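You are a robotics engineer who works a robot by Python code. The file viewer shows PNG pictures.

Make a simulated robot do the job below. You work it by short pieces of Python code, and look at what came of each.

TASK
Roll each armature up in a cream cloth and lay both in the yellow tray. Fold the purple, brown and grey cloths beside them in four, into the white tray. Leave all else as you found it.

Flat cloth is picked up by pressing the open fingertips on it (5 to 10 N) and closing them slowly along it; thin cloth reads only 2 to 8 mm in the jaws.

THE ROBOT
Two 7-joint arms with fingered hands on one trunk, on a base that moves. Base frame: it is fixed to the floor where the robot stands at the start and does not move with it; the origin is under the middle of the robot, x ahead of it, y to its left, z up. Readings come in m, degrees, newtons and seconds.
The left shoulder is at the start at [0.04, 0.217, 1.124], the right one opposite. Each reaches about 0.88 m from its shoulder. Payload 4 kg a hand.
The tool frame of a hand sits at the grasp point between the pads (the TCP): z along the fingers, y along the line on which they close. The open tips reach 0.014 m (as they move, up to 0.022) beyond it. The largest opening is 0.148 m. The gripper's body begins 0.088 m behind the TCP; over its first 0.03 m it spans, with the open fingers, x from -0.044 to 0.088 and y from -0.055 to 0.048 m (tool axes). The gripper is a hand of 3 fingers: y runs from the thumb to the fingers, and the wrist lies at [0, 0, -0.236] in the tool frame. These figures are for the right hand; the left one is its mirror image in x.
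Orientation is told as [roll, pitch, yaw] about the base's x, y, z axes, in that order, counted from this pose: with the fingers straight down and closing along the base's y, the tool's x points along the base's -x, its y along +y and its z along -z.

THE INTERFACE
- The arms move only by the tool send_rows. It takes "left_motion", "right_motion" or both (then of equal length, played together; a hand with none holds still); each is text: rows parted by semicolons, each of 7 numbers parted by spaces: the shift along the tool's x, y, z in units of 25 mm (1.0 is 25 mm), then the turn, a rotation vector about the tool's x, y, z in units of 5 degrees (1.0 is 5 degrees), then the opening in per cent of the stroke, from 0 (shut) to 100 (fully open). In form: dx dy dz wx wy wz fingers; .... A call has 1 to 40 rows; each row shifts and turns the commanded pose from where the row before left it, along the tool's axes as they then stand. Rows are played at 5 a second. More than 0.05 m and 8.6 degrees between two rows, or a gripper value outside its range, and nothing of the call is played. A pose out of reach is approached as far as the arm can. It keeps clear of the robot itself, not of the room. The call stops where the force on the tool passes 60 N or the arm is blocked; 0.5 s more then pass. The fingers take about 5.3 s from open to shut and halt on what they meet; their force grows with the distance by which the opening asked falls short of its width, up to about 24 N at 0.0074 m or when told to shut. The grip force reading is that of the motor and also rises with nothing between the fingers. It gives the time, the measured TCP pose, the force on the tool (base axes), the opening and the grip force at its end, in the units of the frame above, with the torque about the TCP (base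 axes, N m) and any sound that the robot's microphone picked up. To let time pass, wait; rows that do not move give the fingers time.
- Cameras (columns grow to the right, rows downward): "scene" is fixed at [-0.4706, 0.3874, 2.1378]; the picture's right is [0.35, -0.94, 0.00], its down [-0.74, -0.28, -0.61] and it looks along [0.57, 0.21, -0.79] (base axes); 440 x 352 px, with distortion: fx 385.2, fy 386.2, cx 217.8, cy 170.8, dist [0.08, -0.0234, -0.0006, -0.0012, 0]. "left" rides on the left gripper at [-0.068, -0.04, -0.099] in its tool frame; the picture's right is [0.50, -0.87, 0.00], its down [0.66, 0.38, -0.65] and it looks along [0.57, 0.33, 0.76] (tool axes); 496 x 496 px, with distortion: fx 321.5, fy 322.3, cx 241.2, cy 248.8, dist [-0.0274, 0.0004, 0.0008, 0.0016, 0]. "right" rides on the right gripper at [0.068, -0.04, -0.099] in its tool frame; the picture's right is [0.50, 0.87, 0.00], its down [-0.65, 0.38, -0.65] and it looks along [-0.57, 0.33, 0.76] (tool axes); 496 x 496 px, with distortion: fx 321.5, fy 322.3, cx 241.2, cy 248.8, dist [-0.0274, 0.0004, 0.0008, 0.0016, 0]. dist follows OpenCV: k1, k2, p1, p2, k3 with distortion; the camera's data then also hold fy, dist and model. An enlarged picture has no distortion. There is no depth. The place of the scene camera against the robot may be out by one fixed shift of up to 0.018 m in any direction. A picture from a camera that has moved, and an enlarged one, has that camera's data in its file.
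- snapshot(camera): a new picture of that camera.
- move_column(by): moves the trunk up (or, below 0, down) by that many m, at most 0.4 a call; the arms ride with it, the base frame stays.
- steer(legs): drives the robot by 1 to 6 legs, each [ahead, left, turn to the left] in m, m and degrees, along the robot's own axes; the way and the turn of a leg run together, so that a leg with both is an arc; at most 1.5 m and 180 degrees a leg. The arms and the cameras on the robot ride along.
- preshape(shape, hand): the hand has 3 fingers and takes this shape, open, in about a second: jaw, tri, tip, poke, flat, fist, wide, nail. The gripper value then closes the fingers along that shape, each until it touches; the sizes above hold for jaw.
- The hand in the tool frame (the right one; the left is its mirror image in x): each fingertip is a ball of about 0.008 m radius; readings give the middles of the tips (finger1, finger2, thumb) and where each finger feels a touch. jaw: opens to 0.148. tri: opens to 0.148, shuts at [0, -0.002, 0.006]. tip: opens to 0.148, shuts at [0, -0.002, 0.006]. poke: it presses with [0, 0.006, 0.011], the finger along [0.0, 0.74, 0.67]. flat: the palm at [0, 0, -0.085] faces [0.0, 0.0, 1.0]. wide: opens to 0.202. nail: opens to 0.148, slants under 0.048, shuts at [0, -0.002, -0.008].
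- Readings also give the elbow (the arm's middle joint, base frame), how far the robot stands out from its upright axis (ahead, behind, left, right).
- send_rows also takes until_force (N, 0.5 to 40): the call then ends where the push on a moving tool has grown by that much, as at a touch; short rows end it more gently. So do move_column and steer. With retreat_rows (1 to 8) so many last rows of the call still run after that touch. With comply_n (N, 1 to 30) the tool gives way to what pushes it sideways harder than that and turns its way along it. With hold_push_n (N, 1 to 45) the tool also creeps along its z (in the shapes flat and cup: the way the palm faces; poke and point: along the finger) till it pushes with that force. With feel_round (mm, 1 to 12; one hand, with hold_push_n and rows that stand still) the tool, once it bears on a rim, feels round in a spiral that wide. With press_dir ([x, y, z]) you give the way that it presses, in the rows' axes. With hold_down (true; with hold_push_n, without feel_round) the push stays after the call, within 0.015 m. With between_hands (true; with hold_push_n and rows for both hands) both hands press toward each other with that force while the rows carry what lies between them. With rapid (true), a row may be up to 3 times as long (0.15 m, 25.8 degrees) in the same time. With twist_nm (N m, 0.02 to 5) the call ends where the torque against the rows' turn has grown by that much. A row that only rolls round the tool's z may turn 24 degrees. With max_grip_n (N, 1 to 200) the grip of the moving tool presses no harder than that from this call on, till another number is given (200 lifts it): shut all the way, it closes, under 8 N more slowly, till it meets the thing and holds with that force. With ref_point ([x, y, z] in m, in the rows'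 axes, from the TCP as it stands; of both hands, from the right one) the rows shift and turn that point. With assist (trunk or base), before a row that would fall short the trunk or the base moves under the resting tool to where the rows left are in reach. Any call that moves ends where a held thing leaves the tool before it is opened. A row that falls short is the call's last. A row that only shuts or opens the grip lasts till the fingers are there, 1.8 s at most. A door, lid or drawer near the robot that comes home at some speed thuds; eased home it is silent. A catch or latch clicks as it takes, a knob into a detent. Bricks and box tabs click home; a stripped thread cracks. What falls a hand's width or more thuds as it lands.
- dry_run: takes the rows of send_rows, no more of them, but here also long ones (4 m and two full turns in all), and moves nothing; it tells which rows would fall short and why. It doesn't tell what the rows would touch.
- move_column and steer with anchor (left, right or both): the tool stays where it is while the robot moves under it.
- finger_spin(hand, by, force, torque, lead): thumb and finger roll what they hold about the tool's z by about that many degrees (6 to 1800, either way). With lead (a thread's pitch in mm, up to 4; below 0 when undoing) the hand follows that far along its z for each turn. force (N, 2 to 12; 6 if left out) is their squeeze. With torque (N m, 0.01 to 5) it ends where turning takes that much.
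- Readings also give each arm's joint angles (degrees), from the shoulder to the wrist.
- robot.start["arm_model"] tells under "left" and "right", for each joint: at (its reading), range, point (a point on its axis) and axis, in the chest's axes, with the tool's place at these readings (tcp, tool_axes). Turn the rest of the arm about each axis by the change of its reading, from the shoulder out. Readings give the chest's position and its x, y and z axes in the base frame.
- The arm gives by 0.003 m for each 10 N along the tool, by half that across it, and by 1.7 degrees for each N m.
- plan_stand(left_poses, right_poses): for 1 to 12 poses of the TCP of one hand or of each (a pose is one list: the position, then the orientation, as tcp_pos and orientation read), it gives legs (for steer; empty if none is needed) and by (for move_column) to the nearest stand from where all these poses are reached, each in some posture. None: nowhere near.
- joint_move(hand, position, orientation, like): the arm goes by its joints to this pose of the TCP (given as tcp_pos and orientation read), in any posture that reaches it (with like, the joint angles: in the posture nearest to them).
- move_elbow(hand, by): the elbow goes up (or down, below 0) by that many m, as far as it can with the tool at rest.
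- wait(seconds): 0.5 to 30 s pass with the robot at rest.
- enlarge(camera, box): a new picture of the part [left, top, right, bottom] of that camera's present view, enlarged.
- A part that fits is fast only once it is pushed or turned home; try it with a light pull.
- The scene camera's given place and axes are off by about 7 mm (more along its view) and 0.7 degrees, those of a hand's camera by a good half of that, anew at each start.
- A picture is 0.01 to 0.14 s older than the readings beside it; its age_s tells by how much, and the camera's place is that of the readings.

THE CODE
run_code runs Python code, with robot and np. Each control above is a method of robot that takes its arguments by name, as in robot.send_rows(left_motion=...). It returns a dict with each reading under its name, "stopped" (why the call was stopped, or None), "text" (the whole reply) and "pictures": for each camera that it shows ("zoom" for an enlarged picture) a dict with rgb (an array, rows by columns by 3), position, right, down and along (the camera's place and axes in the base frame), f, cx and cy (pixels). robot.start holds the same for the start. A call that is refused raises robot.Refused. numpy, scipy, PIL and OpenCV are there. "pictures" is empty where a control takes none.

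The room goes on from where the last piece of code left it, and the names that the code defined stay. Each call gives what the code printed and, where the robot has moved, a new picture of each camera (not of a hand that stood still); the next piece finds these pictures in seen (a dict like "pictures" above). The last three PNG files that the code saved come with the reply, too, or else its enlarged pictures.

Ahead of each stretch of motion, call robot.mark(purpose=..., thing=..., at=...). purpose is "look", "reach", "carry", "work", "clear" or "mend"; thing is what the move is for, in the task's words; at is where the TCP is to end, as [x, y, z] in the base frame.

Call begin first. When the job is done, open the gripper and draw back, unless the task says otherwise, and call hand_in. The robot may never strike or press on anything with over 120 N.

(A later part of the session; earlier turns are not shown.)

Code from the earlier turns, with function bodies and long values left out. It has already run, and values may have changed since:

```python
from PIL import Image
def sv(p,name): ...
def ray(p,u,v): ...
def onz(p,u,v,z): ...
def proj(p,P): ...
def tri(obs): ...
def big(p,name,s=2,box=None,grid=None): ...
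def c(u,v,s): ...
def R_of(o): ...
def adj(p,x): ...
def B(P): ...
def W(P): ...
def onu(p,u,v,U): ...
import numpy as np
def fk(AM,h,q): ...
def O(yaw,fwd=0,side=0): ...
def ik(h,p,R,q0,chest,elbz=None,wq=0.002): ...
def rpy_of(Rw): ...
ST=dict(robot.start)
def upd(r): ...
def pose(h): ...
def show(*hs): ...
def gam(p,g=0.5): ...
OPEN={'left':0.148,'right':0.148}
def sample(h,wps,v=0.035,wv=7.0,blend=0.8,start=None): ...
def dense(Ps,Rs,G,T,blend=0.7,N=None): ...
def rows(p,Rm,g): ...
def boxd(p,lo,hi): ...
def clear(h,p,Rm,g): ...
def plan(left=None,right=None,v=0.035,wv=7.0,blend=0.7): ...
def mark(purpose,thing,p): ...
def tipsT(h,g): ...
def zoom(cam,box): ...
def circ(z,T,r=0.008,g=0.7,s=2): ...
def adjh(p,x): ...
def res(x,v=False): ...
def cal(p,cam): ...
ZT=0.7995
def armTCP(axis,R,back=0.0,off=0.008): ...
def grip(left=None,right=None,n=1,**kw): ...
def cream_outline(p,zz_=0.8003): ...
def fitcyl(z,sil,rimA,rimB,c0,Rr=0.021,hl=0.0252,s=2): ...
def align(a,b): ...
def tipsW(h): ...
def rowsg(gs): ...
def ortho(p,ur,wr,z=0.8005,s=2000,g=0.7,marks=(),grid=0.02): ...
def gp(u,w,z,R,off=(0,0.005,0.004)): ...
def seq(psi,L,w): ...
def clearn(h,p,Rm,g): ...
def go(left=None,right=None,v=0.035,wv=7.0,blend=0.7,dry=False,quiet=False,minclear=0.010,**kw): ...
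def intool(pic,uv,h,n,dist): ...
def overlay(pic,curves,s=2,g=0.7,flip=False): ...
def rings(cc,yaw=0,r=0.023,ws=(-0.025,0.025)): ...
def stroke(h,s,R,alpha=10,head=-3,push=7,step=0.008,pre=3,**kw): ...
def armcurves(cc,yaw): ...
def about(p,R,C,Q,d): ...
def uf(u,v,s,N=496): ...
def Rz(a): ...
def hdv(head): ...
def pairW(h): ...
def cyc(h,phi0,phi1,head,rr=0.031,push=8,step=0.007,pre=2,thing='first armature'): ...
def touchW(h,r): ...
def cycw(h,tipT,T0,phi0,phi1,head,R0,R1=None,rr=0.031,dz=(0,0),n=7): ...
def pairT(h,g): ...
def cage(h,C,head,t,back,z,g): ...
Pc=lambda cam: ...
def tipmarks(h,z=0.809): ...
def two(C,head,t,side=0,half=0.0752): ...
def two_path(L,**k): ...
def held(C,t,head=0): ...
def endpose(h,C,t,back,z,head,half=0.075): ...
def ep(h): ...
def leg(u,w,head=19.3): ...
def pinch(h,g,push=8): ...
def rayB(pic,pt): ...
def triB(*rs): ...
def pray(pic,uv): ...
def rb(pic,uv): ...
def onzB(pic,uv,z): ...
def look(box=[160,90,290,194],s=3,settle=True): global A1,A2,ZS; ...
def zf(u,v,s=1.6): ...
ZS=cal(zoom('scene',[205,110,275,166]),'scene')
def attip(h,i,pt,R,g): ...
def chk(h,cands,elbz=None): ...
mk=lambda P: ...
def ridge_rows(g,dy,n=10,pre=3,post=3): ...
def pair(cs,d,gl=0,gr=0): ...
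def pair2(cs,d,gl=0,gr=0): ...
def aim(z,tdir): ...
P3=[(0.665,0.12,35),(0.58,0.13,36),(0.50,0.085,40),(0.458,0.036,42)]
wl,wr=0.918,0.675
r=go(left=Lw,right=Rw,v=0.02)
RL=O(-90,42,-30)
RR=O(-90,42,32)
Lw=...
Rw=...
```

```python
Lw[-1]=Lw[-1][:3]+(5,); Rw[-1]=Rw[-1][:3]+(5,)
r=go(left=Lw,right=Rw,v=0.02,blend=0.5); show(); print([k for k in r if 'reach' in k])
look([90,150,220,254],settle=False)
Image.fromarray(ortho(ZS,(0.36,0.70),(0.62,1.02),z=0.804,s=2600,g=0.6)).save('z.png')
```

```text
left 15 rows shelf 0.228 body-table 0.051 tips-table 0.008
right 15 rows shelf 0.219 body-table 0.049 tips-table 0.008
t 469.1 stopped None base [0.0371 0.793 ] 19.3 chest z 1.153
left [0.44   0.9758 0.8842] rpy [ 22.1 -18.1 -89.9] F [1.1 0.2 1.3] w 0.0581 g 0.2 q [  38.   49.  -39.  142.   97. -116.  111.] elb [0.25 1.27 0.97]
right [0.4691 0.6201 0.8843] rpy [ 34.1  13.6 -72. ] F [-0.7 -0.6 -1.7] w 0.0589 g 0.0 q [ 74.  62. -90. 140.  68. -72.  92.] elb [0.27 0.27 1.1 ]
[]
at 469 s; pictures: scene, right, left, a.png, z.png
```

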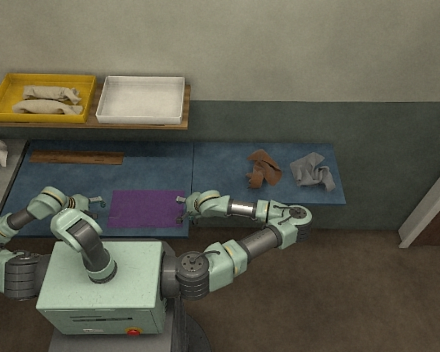

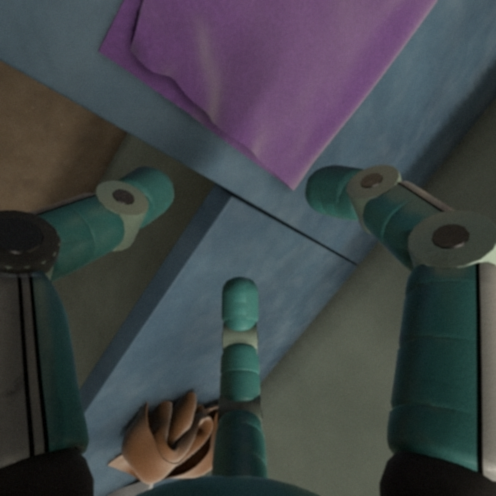

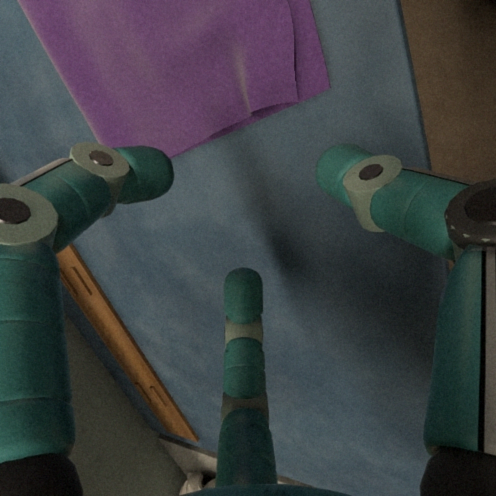

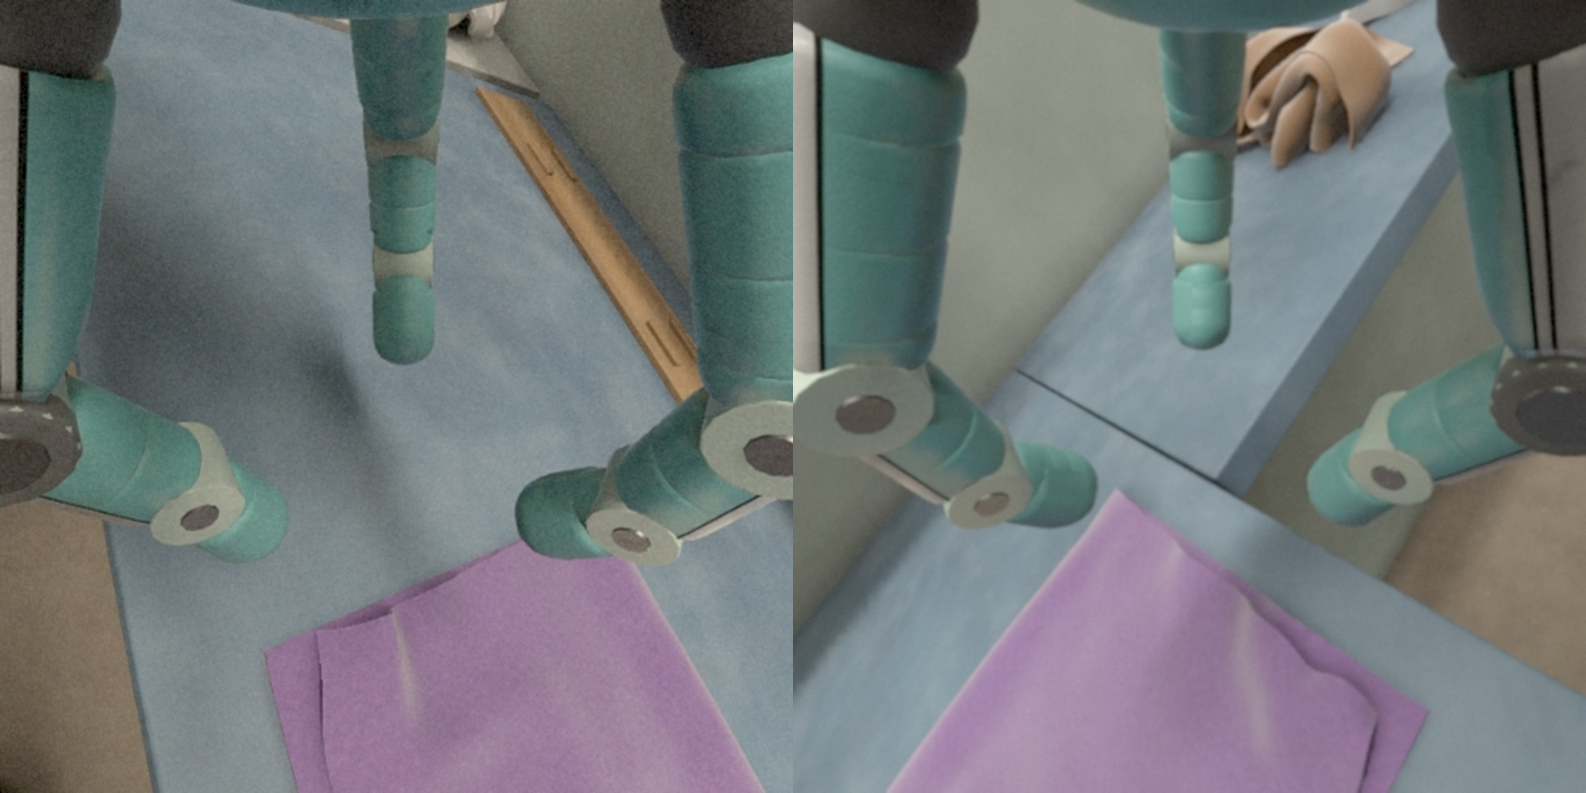

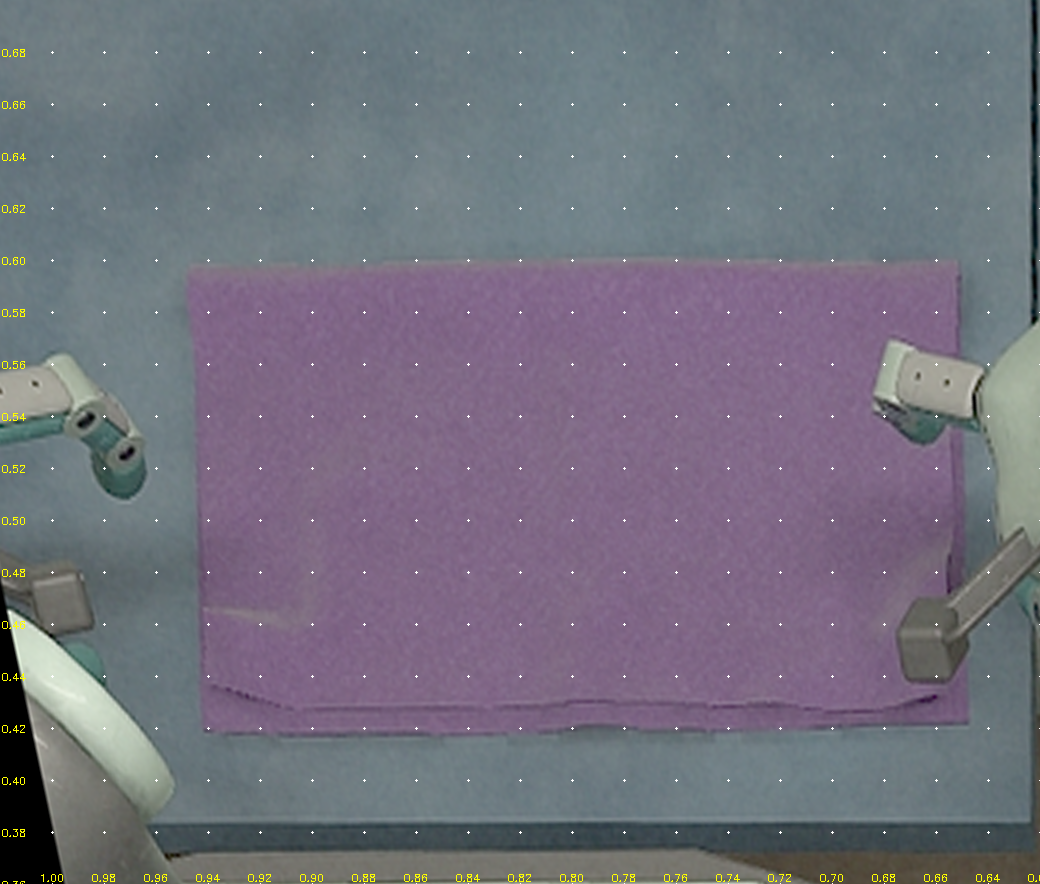

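```python
ang=1; e1=hdv(ang)
pn=np.array([0.4225,0.7955,ZT+0.018]); pf=np.array([0.598,0.799,ZT+0.018])
RN=O(ang-90); RF=O(ang+90)
Lw=[((0.43,0.90,ZT+0.085),O(-90,8,-8),0.06),(pn+[0,0.01,0.045],RN,0.06),(pn,RN,0.06,4)]
Rw=[((0.52,0.68,ZT+0.085),O(10,14,12),0.06),(pf+[-0.025,-0.025,0.04],O(ang+85,4,3),0.06),(pf,RF,0.06,4)]
D=go(left=Lw,right=Rw,dry=True,v=0.03,wv=8)
chk('left',[x[:2] for x in Lw]); chk('right',[x[:2] for x in Rw])
```

```text
left 27 rows shelf 0.168 body-table 0.078 tips-table 0.004
right 27 rows shelf 0.028 body-table 0.078 tips-table 0.004
every row is in reach
left fingertips at the last pose, as now bent (base frame): [[0.165, 0.866, 0.812], [0.142, 0.927, 0.812], [0.1, 0.877, 0.812]]
right fingertips at the last pose, as now bent (base frame): [[0.294, 0.914, 0.812], [0.272, 0.976, 0.812], [0.336, 0.965, 0.812]]
left [0.43  0.9   0.884] q [  63.   35.  -65.  130.  116. -128.  132.] err 0.000 elb [0.36 1.19 1.02]
left [0.422 0.806 0.862] q [  71.   16.  -78.  114.  122. -130.  142.] err 0.000 elb [0.41 1.08 1.04]
left [0.422 0.796 0.818] q [  64.   14.  -78.  111.  115. -130.  139.] err 0.000 elb [0.4  1.07 1.  ]
right [0.52  0.68  0.884] q [ 84.  39. -91. 117.  98. -88.   7.] err 0.000 elb [0.38 0.37 1.12]
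right [0.573 0.774 0.858] q [  80.   15.  -85.   84.  110. -105.  -73.] err 0.000 elb [0.43 0.51 1.09]
right [0.598 0.799 0.818] q [  76.    5.  -85.   65.  110. -107.  -88.] err 0.000 elb [0.43 0.57 1.07]
at 469 s; pictures: scene
```

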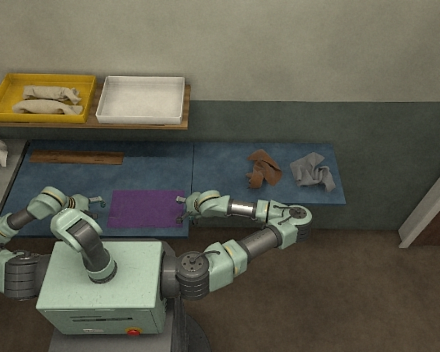

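```python
mark('reach','purple cloth',pn)
r=go(left=Lw,right=Rw,v=0.03,wv=8); show(); print(tipsW('left'),tipsW('right'), [k for k in r if 'reach' in k])
ok=np.linalg.norm(pose('left')[0]-pn)<0.003 and np.linalg.norm(pose('right')[0]-pf)<0.003
if ok:
    mark('work','purple cloth',pn+0.015*e1)
    r=upd(robot.send_rows(left_motion=ridge_rows(0.06,0.015),right_motion=ridge_rows(0.06,0.018),hold_push_n=9)); OPEN['left']=OPEN['right']=0
    show(); print(ST['left_fingertips'],ST['right_fingertips'])
look([90,150,220,254],settle=False)
ZL=cal(zoom('left',[160,130,330,300]),'left'); Image.fromarray(overlay(ZL,[],1.6,0.5,True)).save('l.png')
```

```text
left 27 rows shelf 0.168 body-table 0.078 tips-table 0.004
right 27 rows shelf 0.028 body-table 0.078 tips-table 0.004
t 475.1 stopped None base [0.0371 0.793 ] 19.3 chest z 1.1521
left [0.4215 0.7949 0.818 ] rpy [ -0.1  -0.2 -89.3] F [ 0.2 -0.6  1.1] w 0.0583 g 0.2 q [  63.   14.  -77.  112.  116. -133.  142.] elb [0.4  1.07 1.  ]
right [0.5984 0.7992 0.8175] rpy [-0.1  0.  90.8] F [-0.6 -1.   0.2] w 0.0591 g 0.0 q [ 81.   6. -94.  67. 114. -99. -88.] elb [0.44 0.57 1.1 ]
[[0.441  0.7626 0.8122]
 [0.4402 0.8284 0.8119]
 [0.3834 0.7938 0.8119]] [[0.5808 0.7648 0.8116]
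 [0.5786 0.8318 0.811 ]
 [0.6362 0.7997 0.8116]] []
t 478.9 stopped None base [0.0371 0.793 ] 19.3 chest z 1.1521
left [0.4361 0.7943 0.8159] rpy [  0.   -0.4 -89.3] F [-1.1 -1.1  6. ] w 0.0004 g 24.5 q [  63.   13.  -76.  109.  115. -132.  138.] elb [0.4  1.07 0.99]
right [0.5818 0.7997 0.8163] rpy [-0.2 -0.1 90.7] F [ 0.2 -0.5  8.8] w 0.0 g 23.9 q [ 81.   7. -94.  72. 113. -99. -84.] elb [0.44 0.56 1.1 ]
[[-0.0113, 0.0074, 0.0053], [0.0095, 0.0071, 0.0049], [-0.0005, -0.0035, 0.0064]] [[0.0118, 0.0061, 0.0071], [-0.0111, 0.0071, 0.0062], [0.0001, -0.0033, 0.0068]]
at 479 s; pictures: scene, right, left, a.png, z.png, l.png
```

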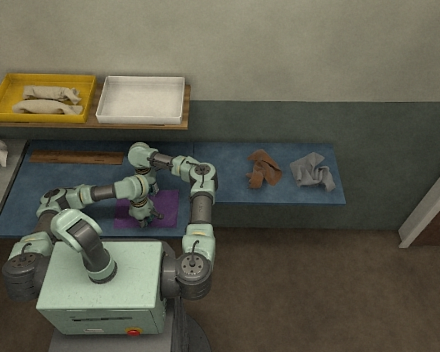

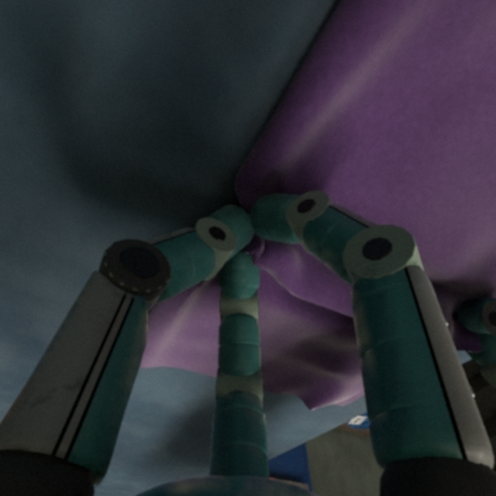

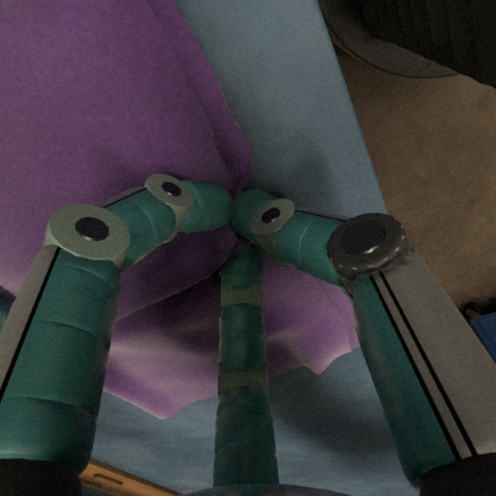

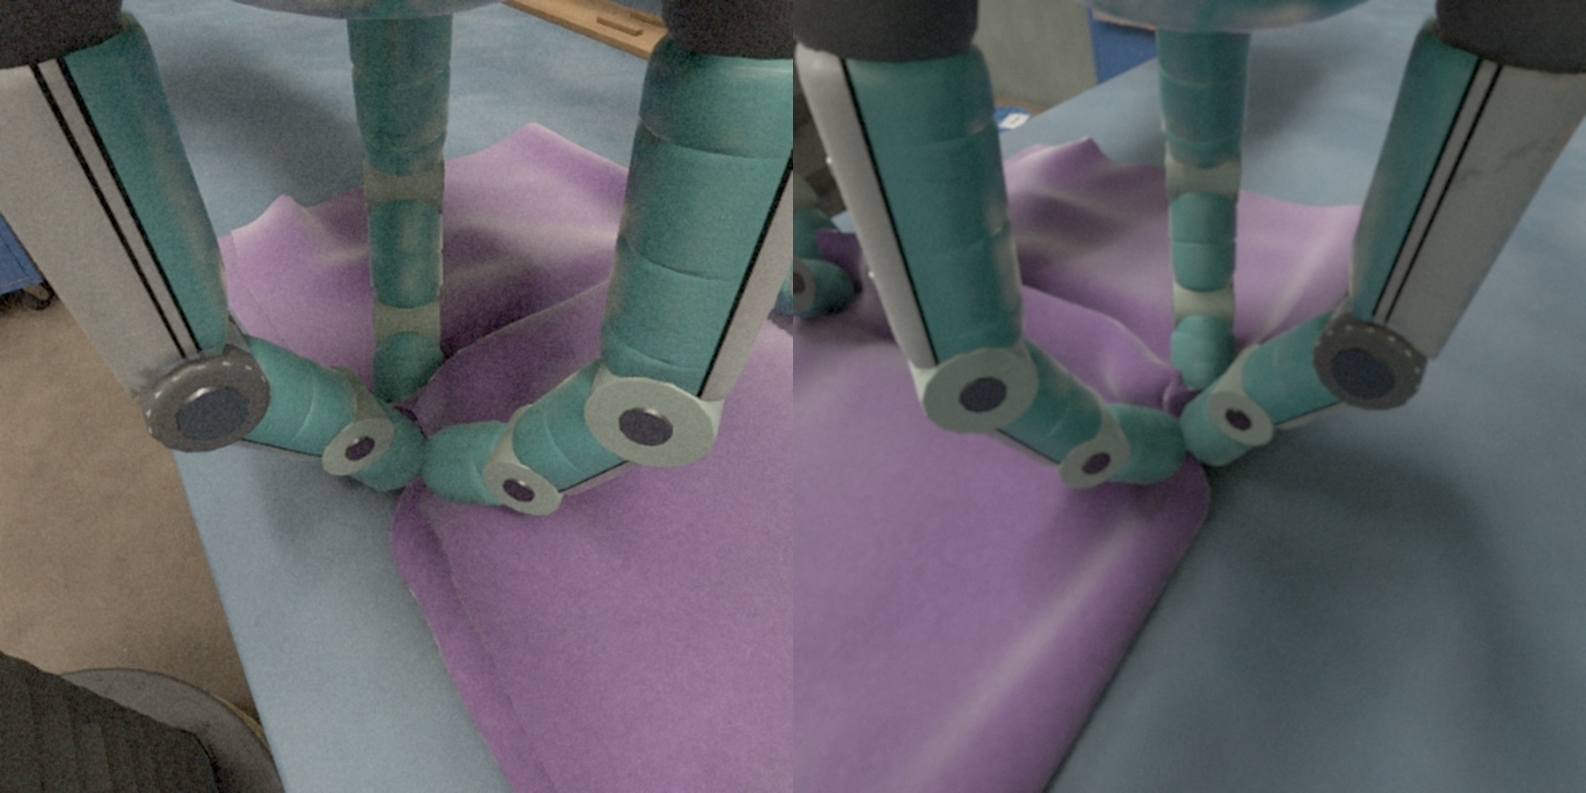

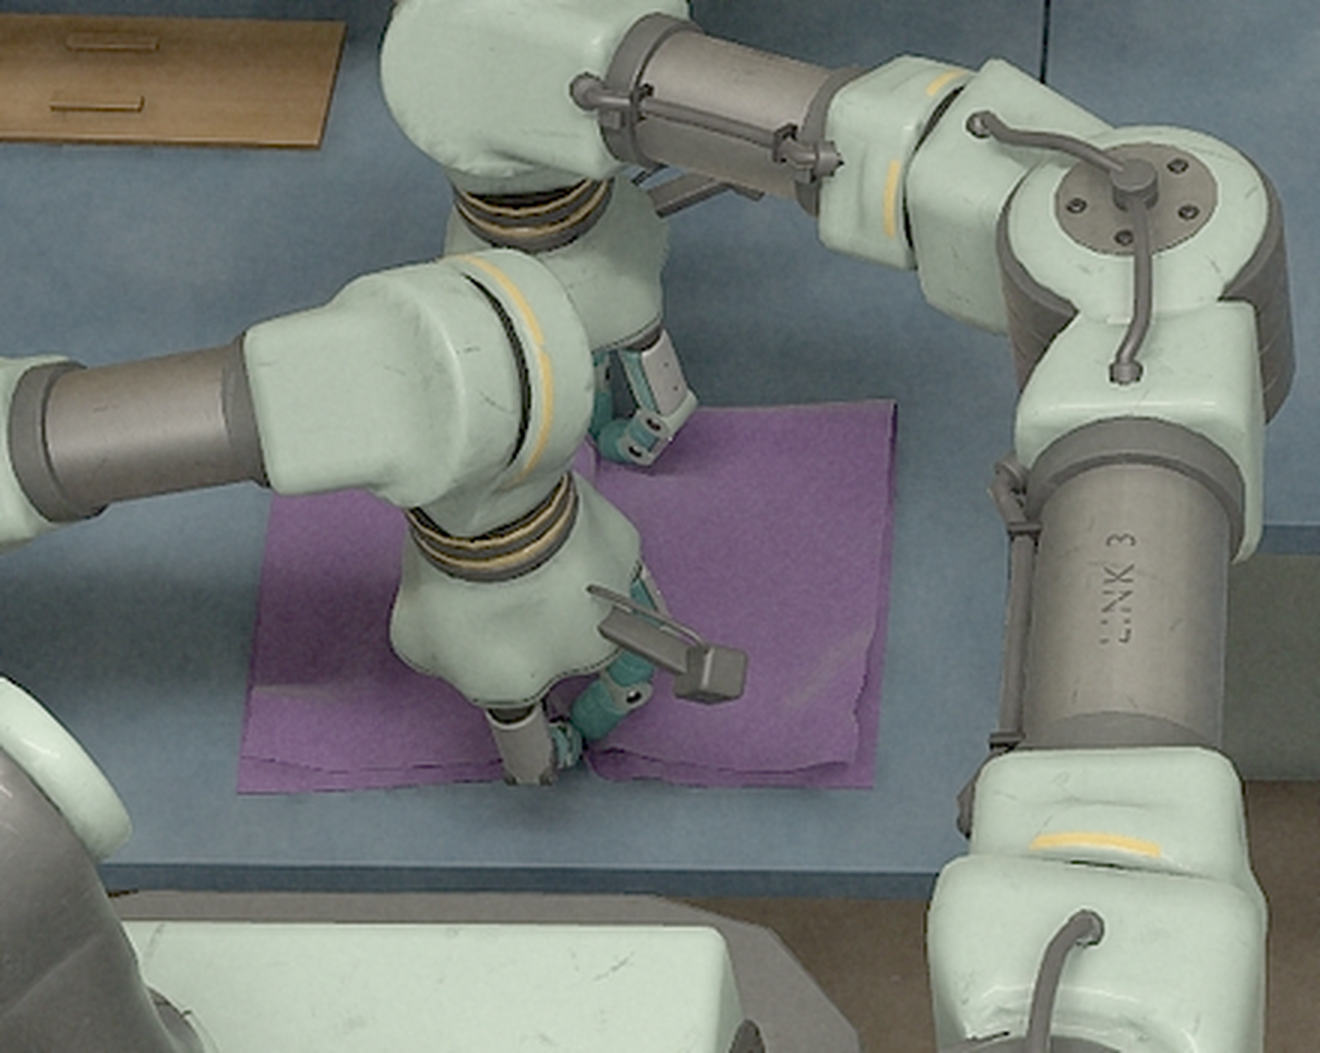

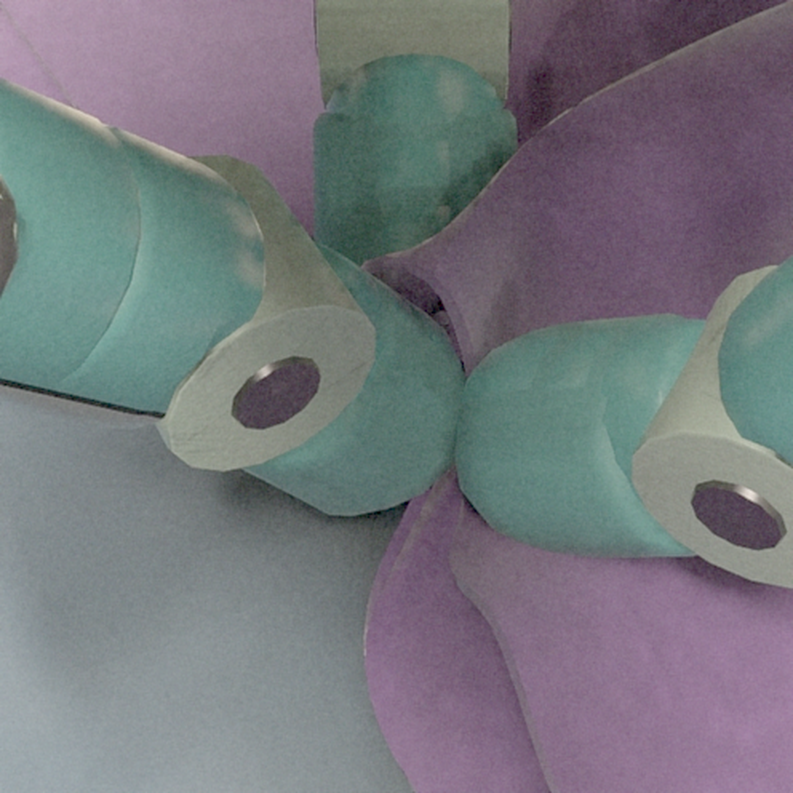

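```python
pl,Rl=pose('left'); pr,Rr=pose('right')
mark('work','purple cloth',pl+[-0.03,0,0.20])
r=go(left=[(pl+[-0.012,0.0,0.02],RN,0),(pl+[-0.03,0.0,0.05],RN,0)],right=[(pr+[-0.012,0.0,0.02],RF,0),(pr+[-0.03,0.0,0.05],RF,0)],v=0.015)
r=upd(robot.move_column(by=0.16)); show(); print(ST['left_fingertips'],ST['right_fingertips'])
look([90,130,220,234])
ZL=cal(zoom('left',[130,30,380,280]),'left'); Image.fromarray(overlay(ZL,[],2,0.5,True)).save('l.png')
```

```text
left 6 rows shelf 0.164 body-table 0.076 tips-table 0.002
right 6 rows shelf 0.035 body-table 0.077 tips-table 0.003
t 483.6 stopped None base [0.0371 0.793 ] 19.3 chest z 1.3134
left [0.407  0.7949 1.0235] rpy [ -0.2   0.1 -88.8] F [-0.2 -0.5  0.5] w 0.0002 g 24.3 q [  71.   14.  -79.  117.  124. -131.  148.] elb [0.42 1.07 1.2 ]
right [0.5514 0.7991 1.0214] rpy [ 0.3  0.3 91.3] F [-0.  -0.6  0. ] w 0.0 g 23.5 q [  87.   10.  -95.   84.  119. -101.  -76.] elb [0.44 0.54 1.29]
[[-0.0106, 0.0063, 0.0048], [0.0048, 0.0086, 0.003], [-0.0005, -0.0035, 0.0064]] [[0.0118, 0.0061, 0.0071], [-0.0111, 0.0071, 0.0062], [-0.0003, -0.0016, 0.006]]
at 485 s; pictures: scene, right, left, a.png, z.png, l.png
```

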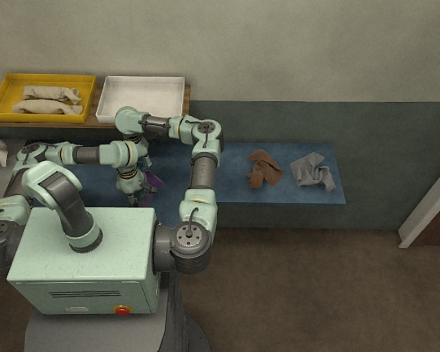

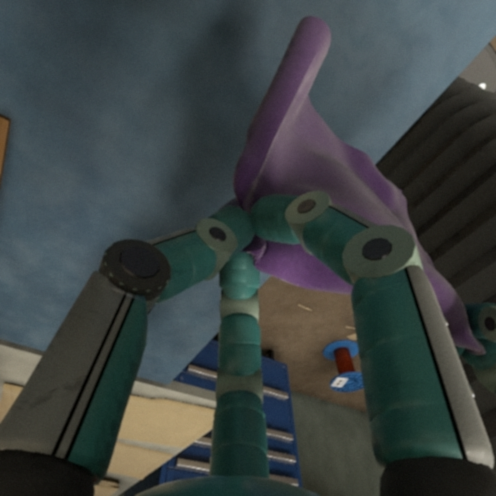

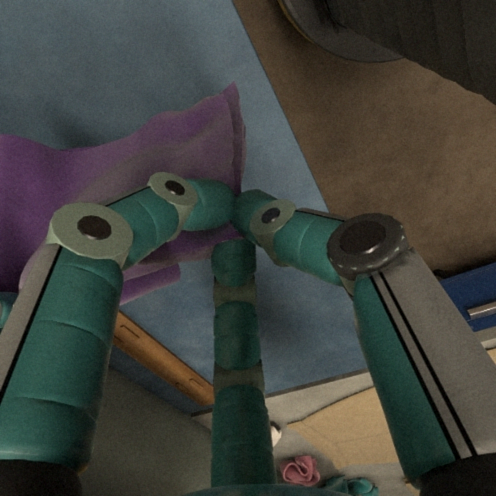

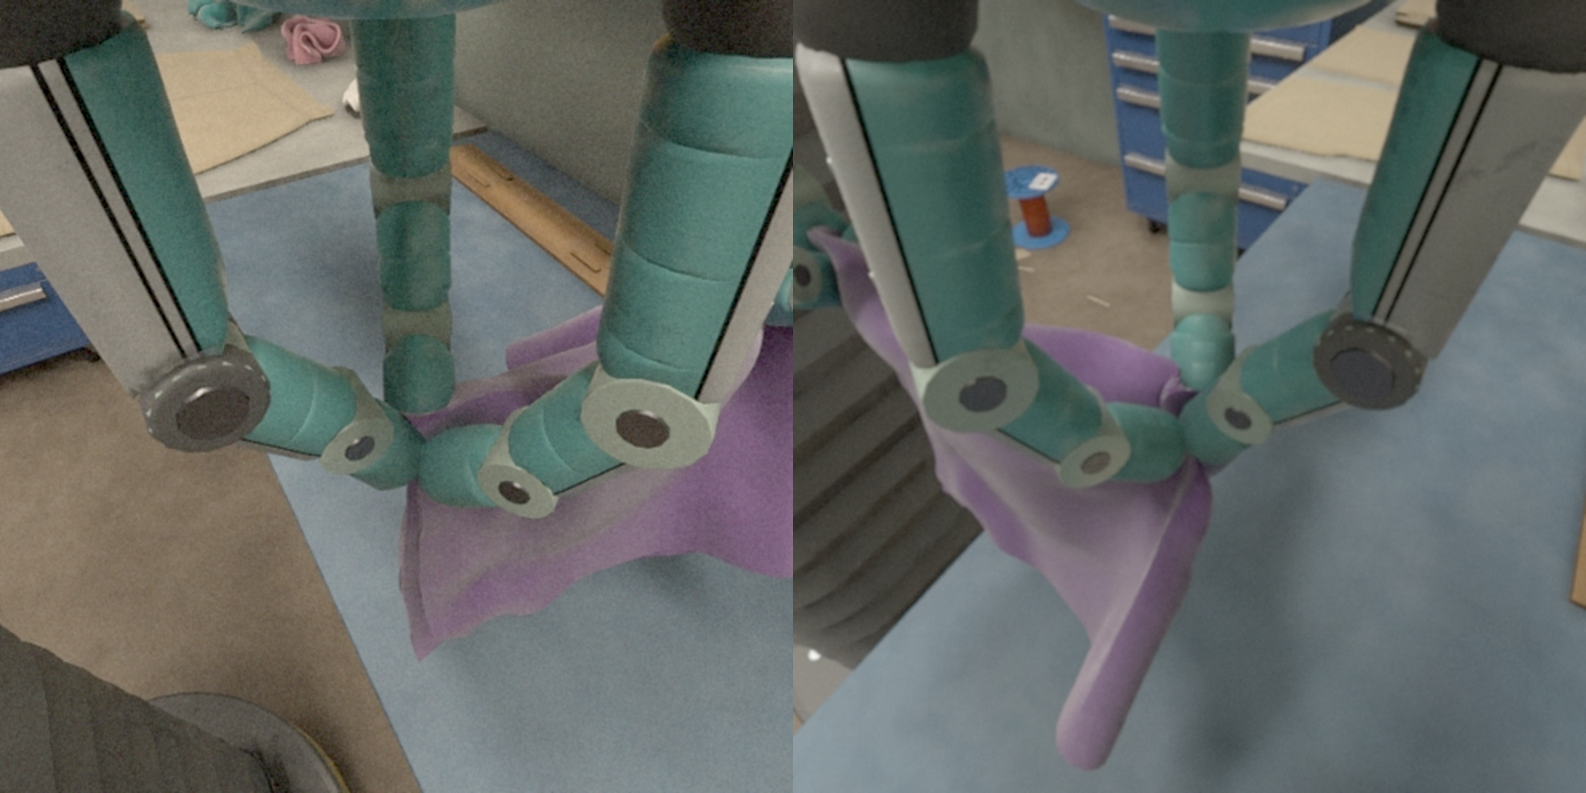

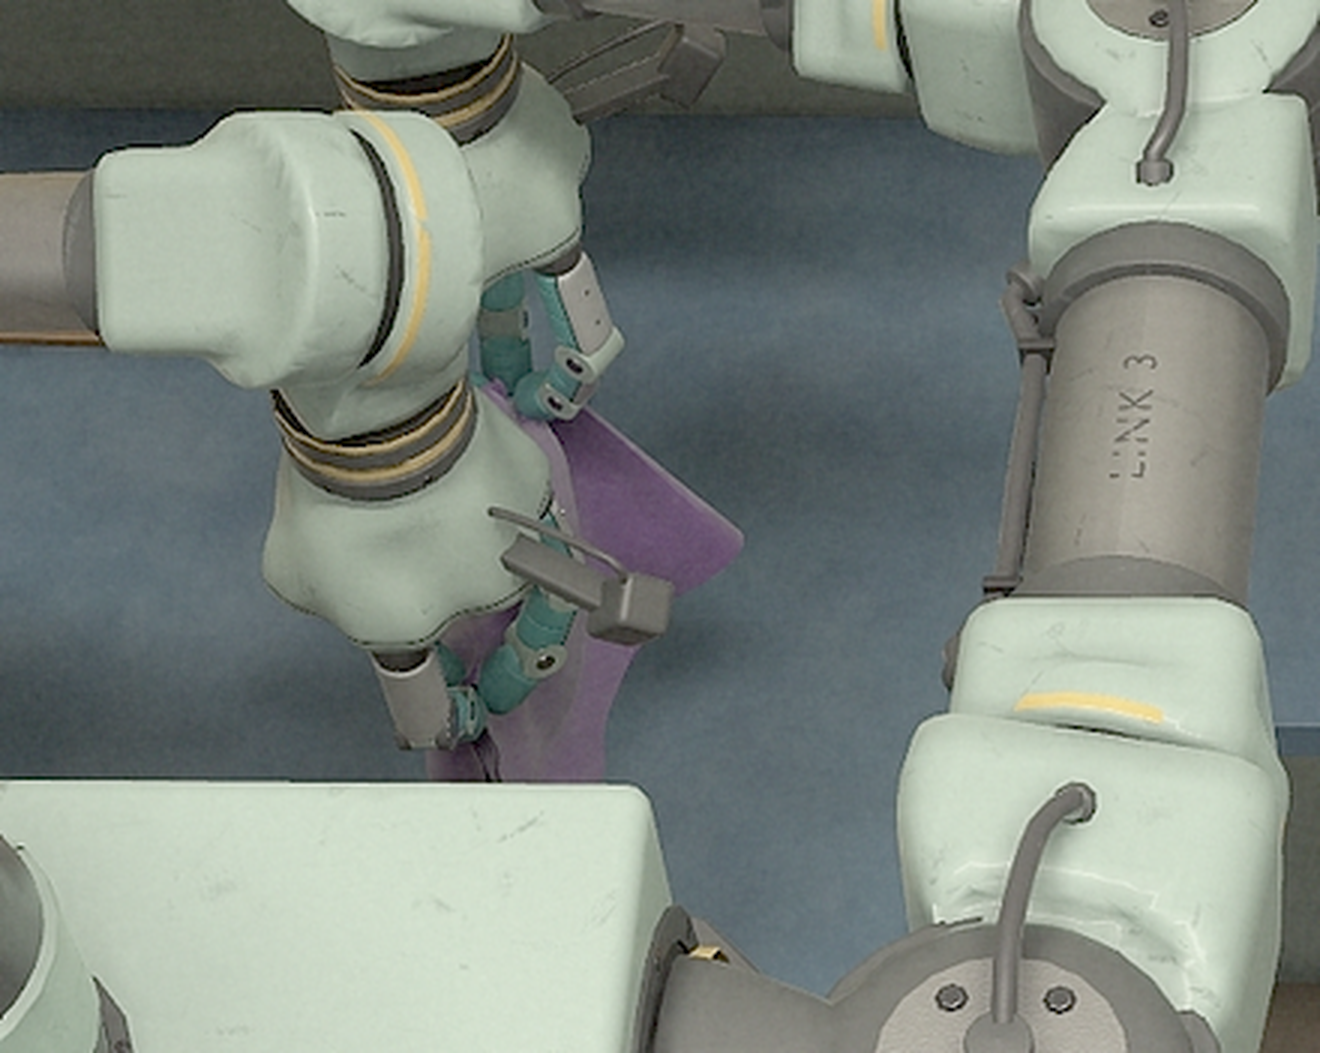

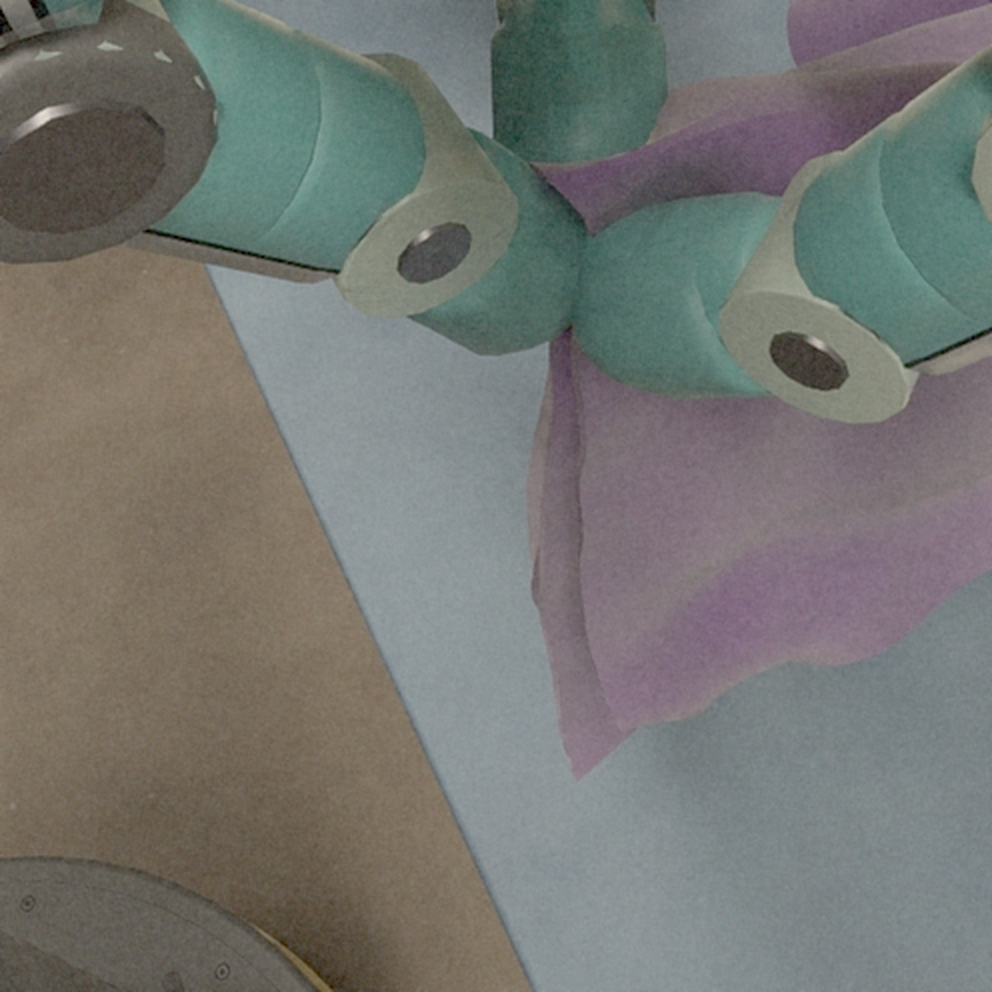

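```python
d=float(np.linalg.norm(pose('left')[0]-pose('right')[0])); print(d)
Lw,Rw=pair([(0.475,0.797,1.10,-28,0),(0.475,0.795,1.20,-58,6),(0.50,0.794,1.29,-85,20),(0.58,0.792,1.34,-90,38),(0.72,0.792,1.325,-90,48)],d-0.001)
D=go(left=Lw,right=Rw,dry=True,v=0.03)
mark('carry','purple cloth',(0.72,0.792,1.325))
r=go(left=Lw,right=Rw,v=0.03); show(); print(ST['left_fingertips'],ST['right_fingertips'],[k for k in r if 'reach' in k])
look([85,50,205,146],settle=False)
```

```text
0.1444829055632534
left 24 rows shelf 0.147 body-table 0.284 tips-table 0.210
right 24 rows shelf 0.029 body-table 0.282 tips-table 0.208
every row is in reach
left fingertips at the last pose, as now bent (base frame): [[0.393, 1.045, 1.315], [0.402, 1.046, 1.328], [0.397, 1.056, 1.323]]
right fingertips at the last pose, as now bent (base frame): [[0.434, 0.922, 1.313], [0.45, 0.927, 1.331], [0.445, 0.916, 1.322]]
left 24 rows shelf 0.147 body-table 0.284 tips-table 0.210
right 24 rows shelf 0.029 body-table 0.282 tips-table 0.208
t 493.0 stopped None base [0.0371 0.793 ] 19.3 chest z 1.3143
left [0.7199 0.8624 1.327 ] rpy [ -0.7  48.  179.5] F [2.5 1.2 0.9] w 0.0 g 24.2 q [  89.   12.  -53.   86.   84. -128.    6.] elb [0.44 1.06 1.32]
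right [0.7189 0.719  1.326 ] rpy [ -0.1 -48.   -0. ] F [-0.2 -0.2 -2.3] w 0.0 g 23.8 q [ 120.   20. -106.   87.   96.  -81.    7.] elb [0.39 0.48 1.49]
[[-0.0066, -0.0081, 0.0019], [-0.0109, 0.0117, -0.0031], [-0.0003, 0.0091, 0.0017]] [[0.011, 0.0071, 0.006], [-0.011, 0.0075, 0.0052], [-0.0004, -0.0014, 0.006]] []
at 493 s; pictures: scene, right, left, a.png, z.png
```

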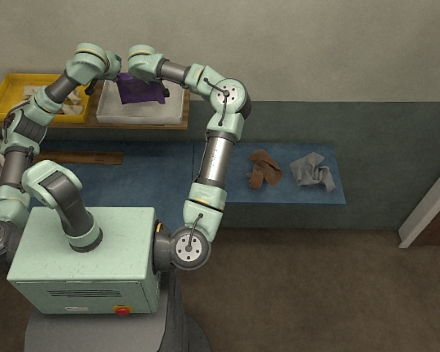

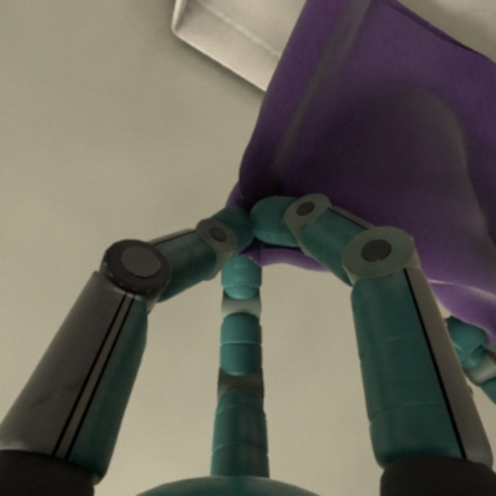

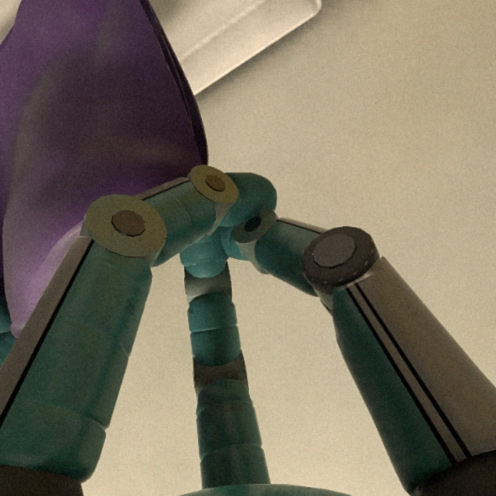

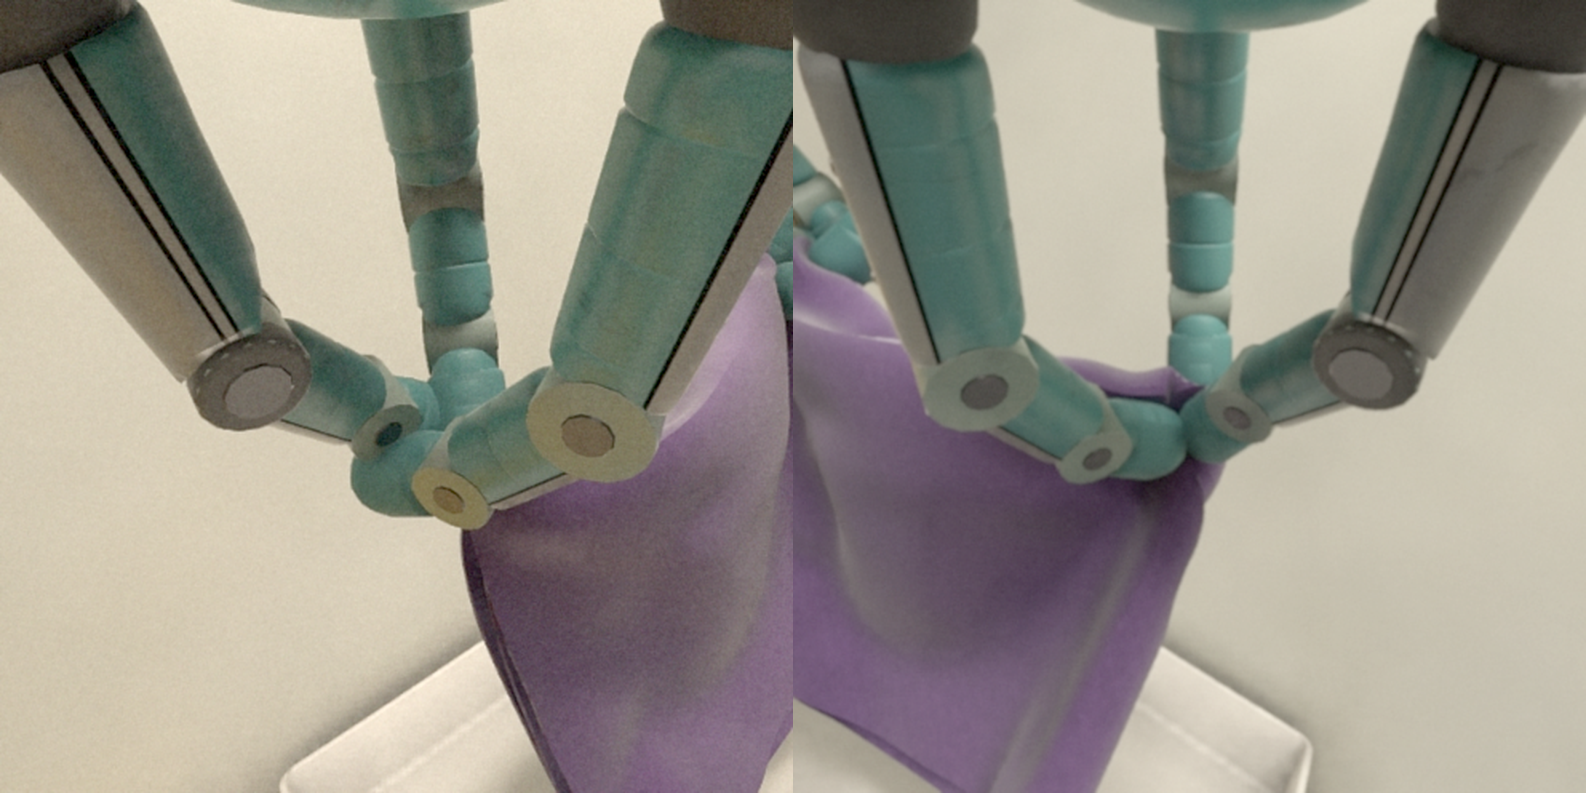

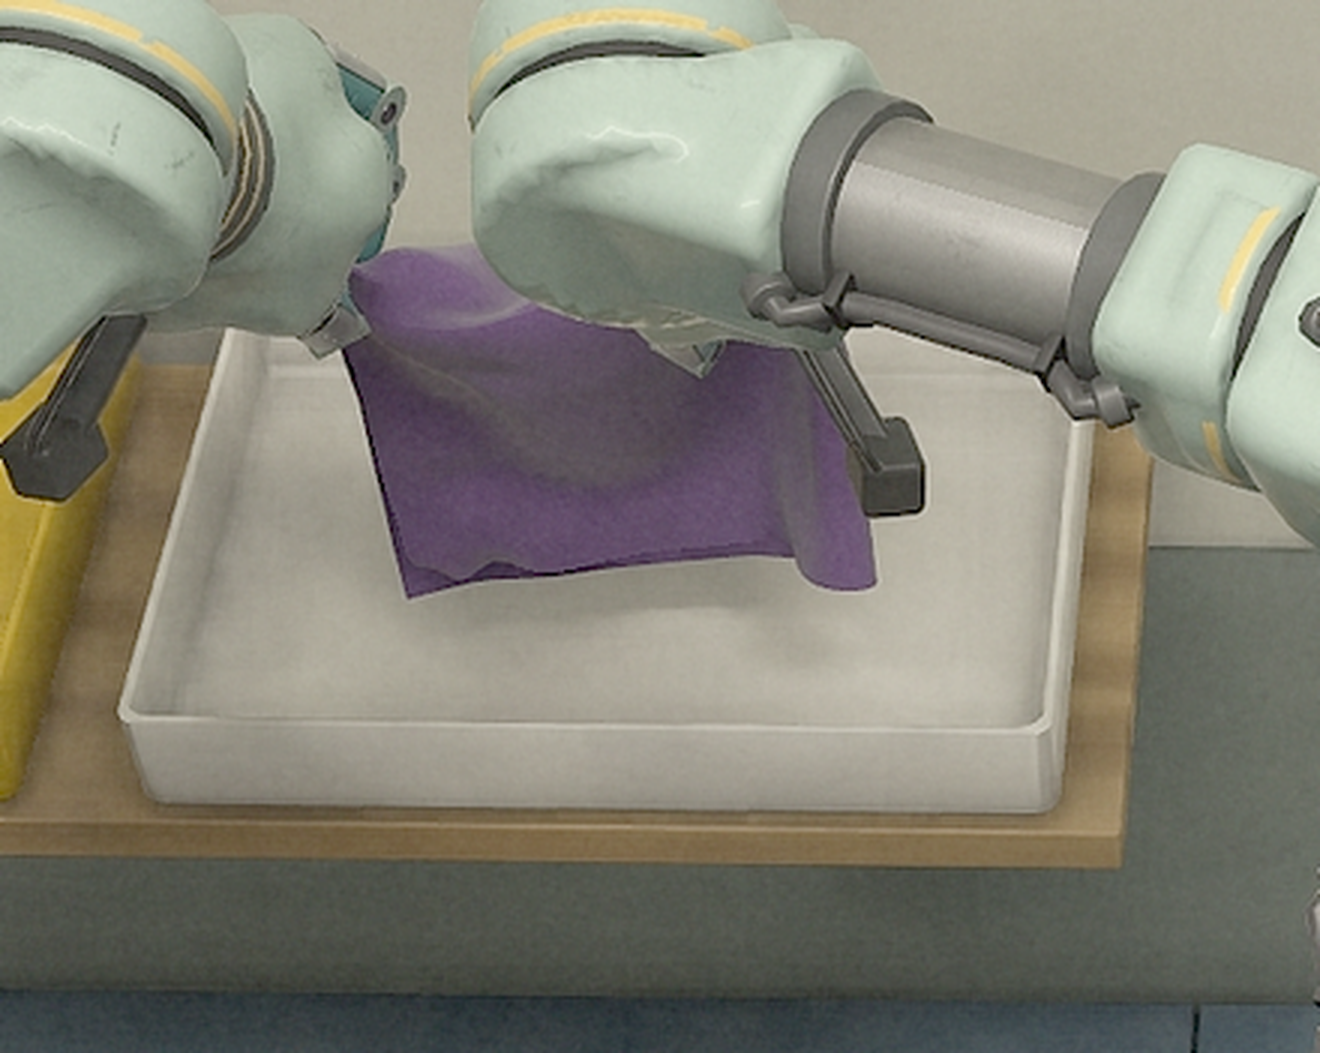

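```python
for name,uv,h in (('L',(408,598),'left'),('R',(865,588),'right')):
    o,d=rb(ZS,c(*uv,3))
    for z in (1.17,1.18,1.19,1.20,1.21):
        x=o+d*(z-o[2])/d[2]; print(name,x,np.linalg.norm(x-pose(h)[0]).round(3))
tr=[np.array([(0.649,0.645,1.182),(0.86,0.645,1.182),(0.86,0.939,1.182),(0.649,0.939,1.182),(0.649,0.645,1.182)])]
Image.fromarray(overlay(ZS,tr,3,0.6)).save('z.png')
```

```text
L [0.7173 0.8601 1.17  ] 0.157
L [0.7065 0.8565 1.18  ] 0.148
L [0.6958 0.8529 1.19  ] 0.139
L [0.685  0.8494 1.2   ] 0.132
L [0.6743 0.8458 1.21  ] 0.127
R [0.7248 0.7104 1.17  ] 0.156
R [0.714  0.7083 1.18  ] 0.146
R [0.7032 0.7063 1.19  ] 0.137
R [0.6923 0.7043 1.2   ] 0.13
R [0.6815 0.7023 1.21  ] 0.123
at 493 s; pictures: z.png
```

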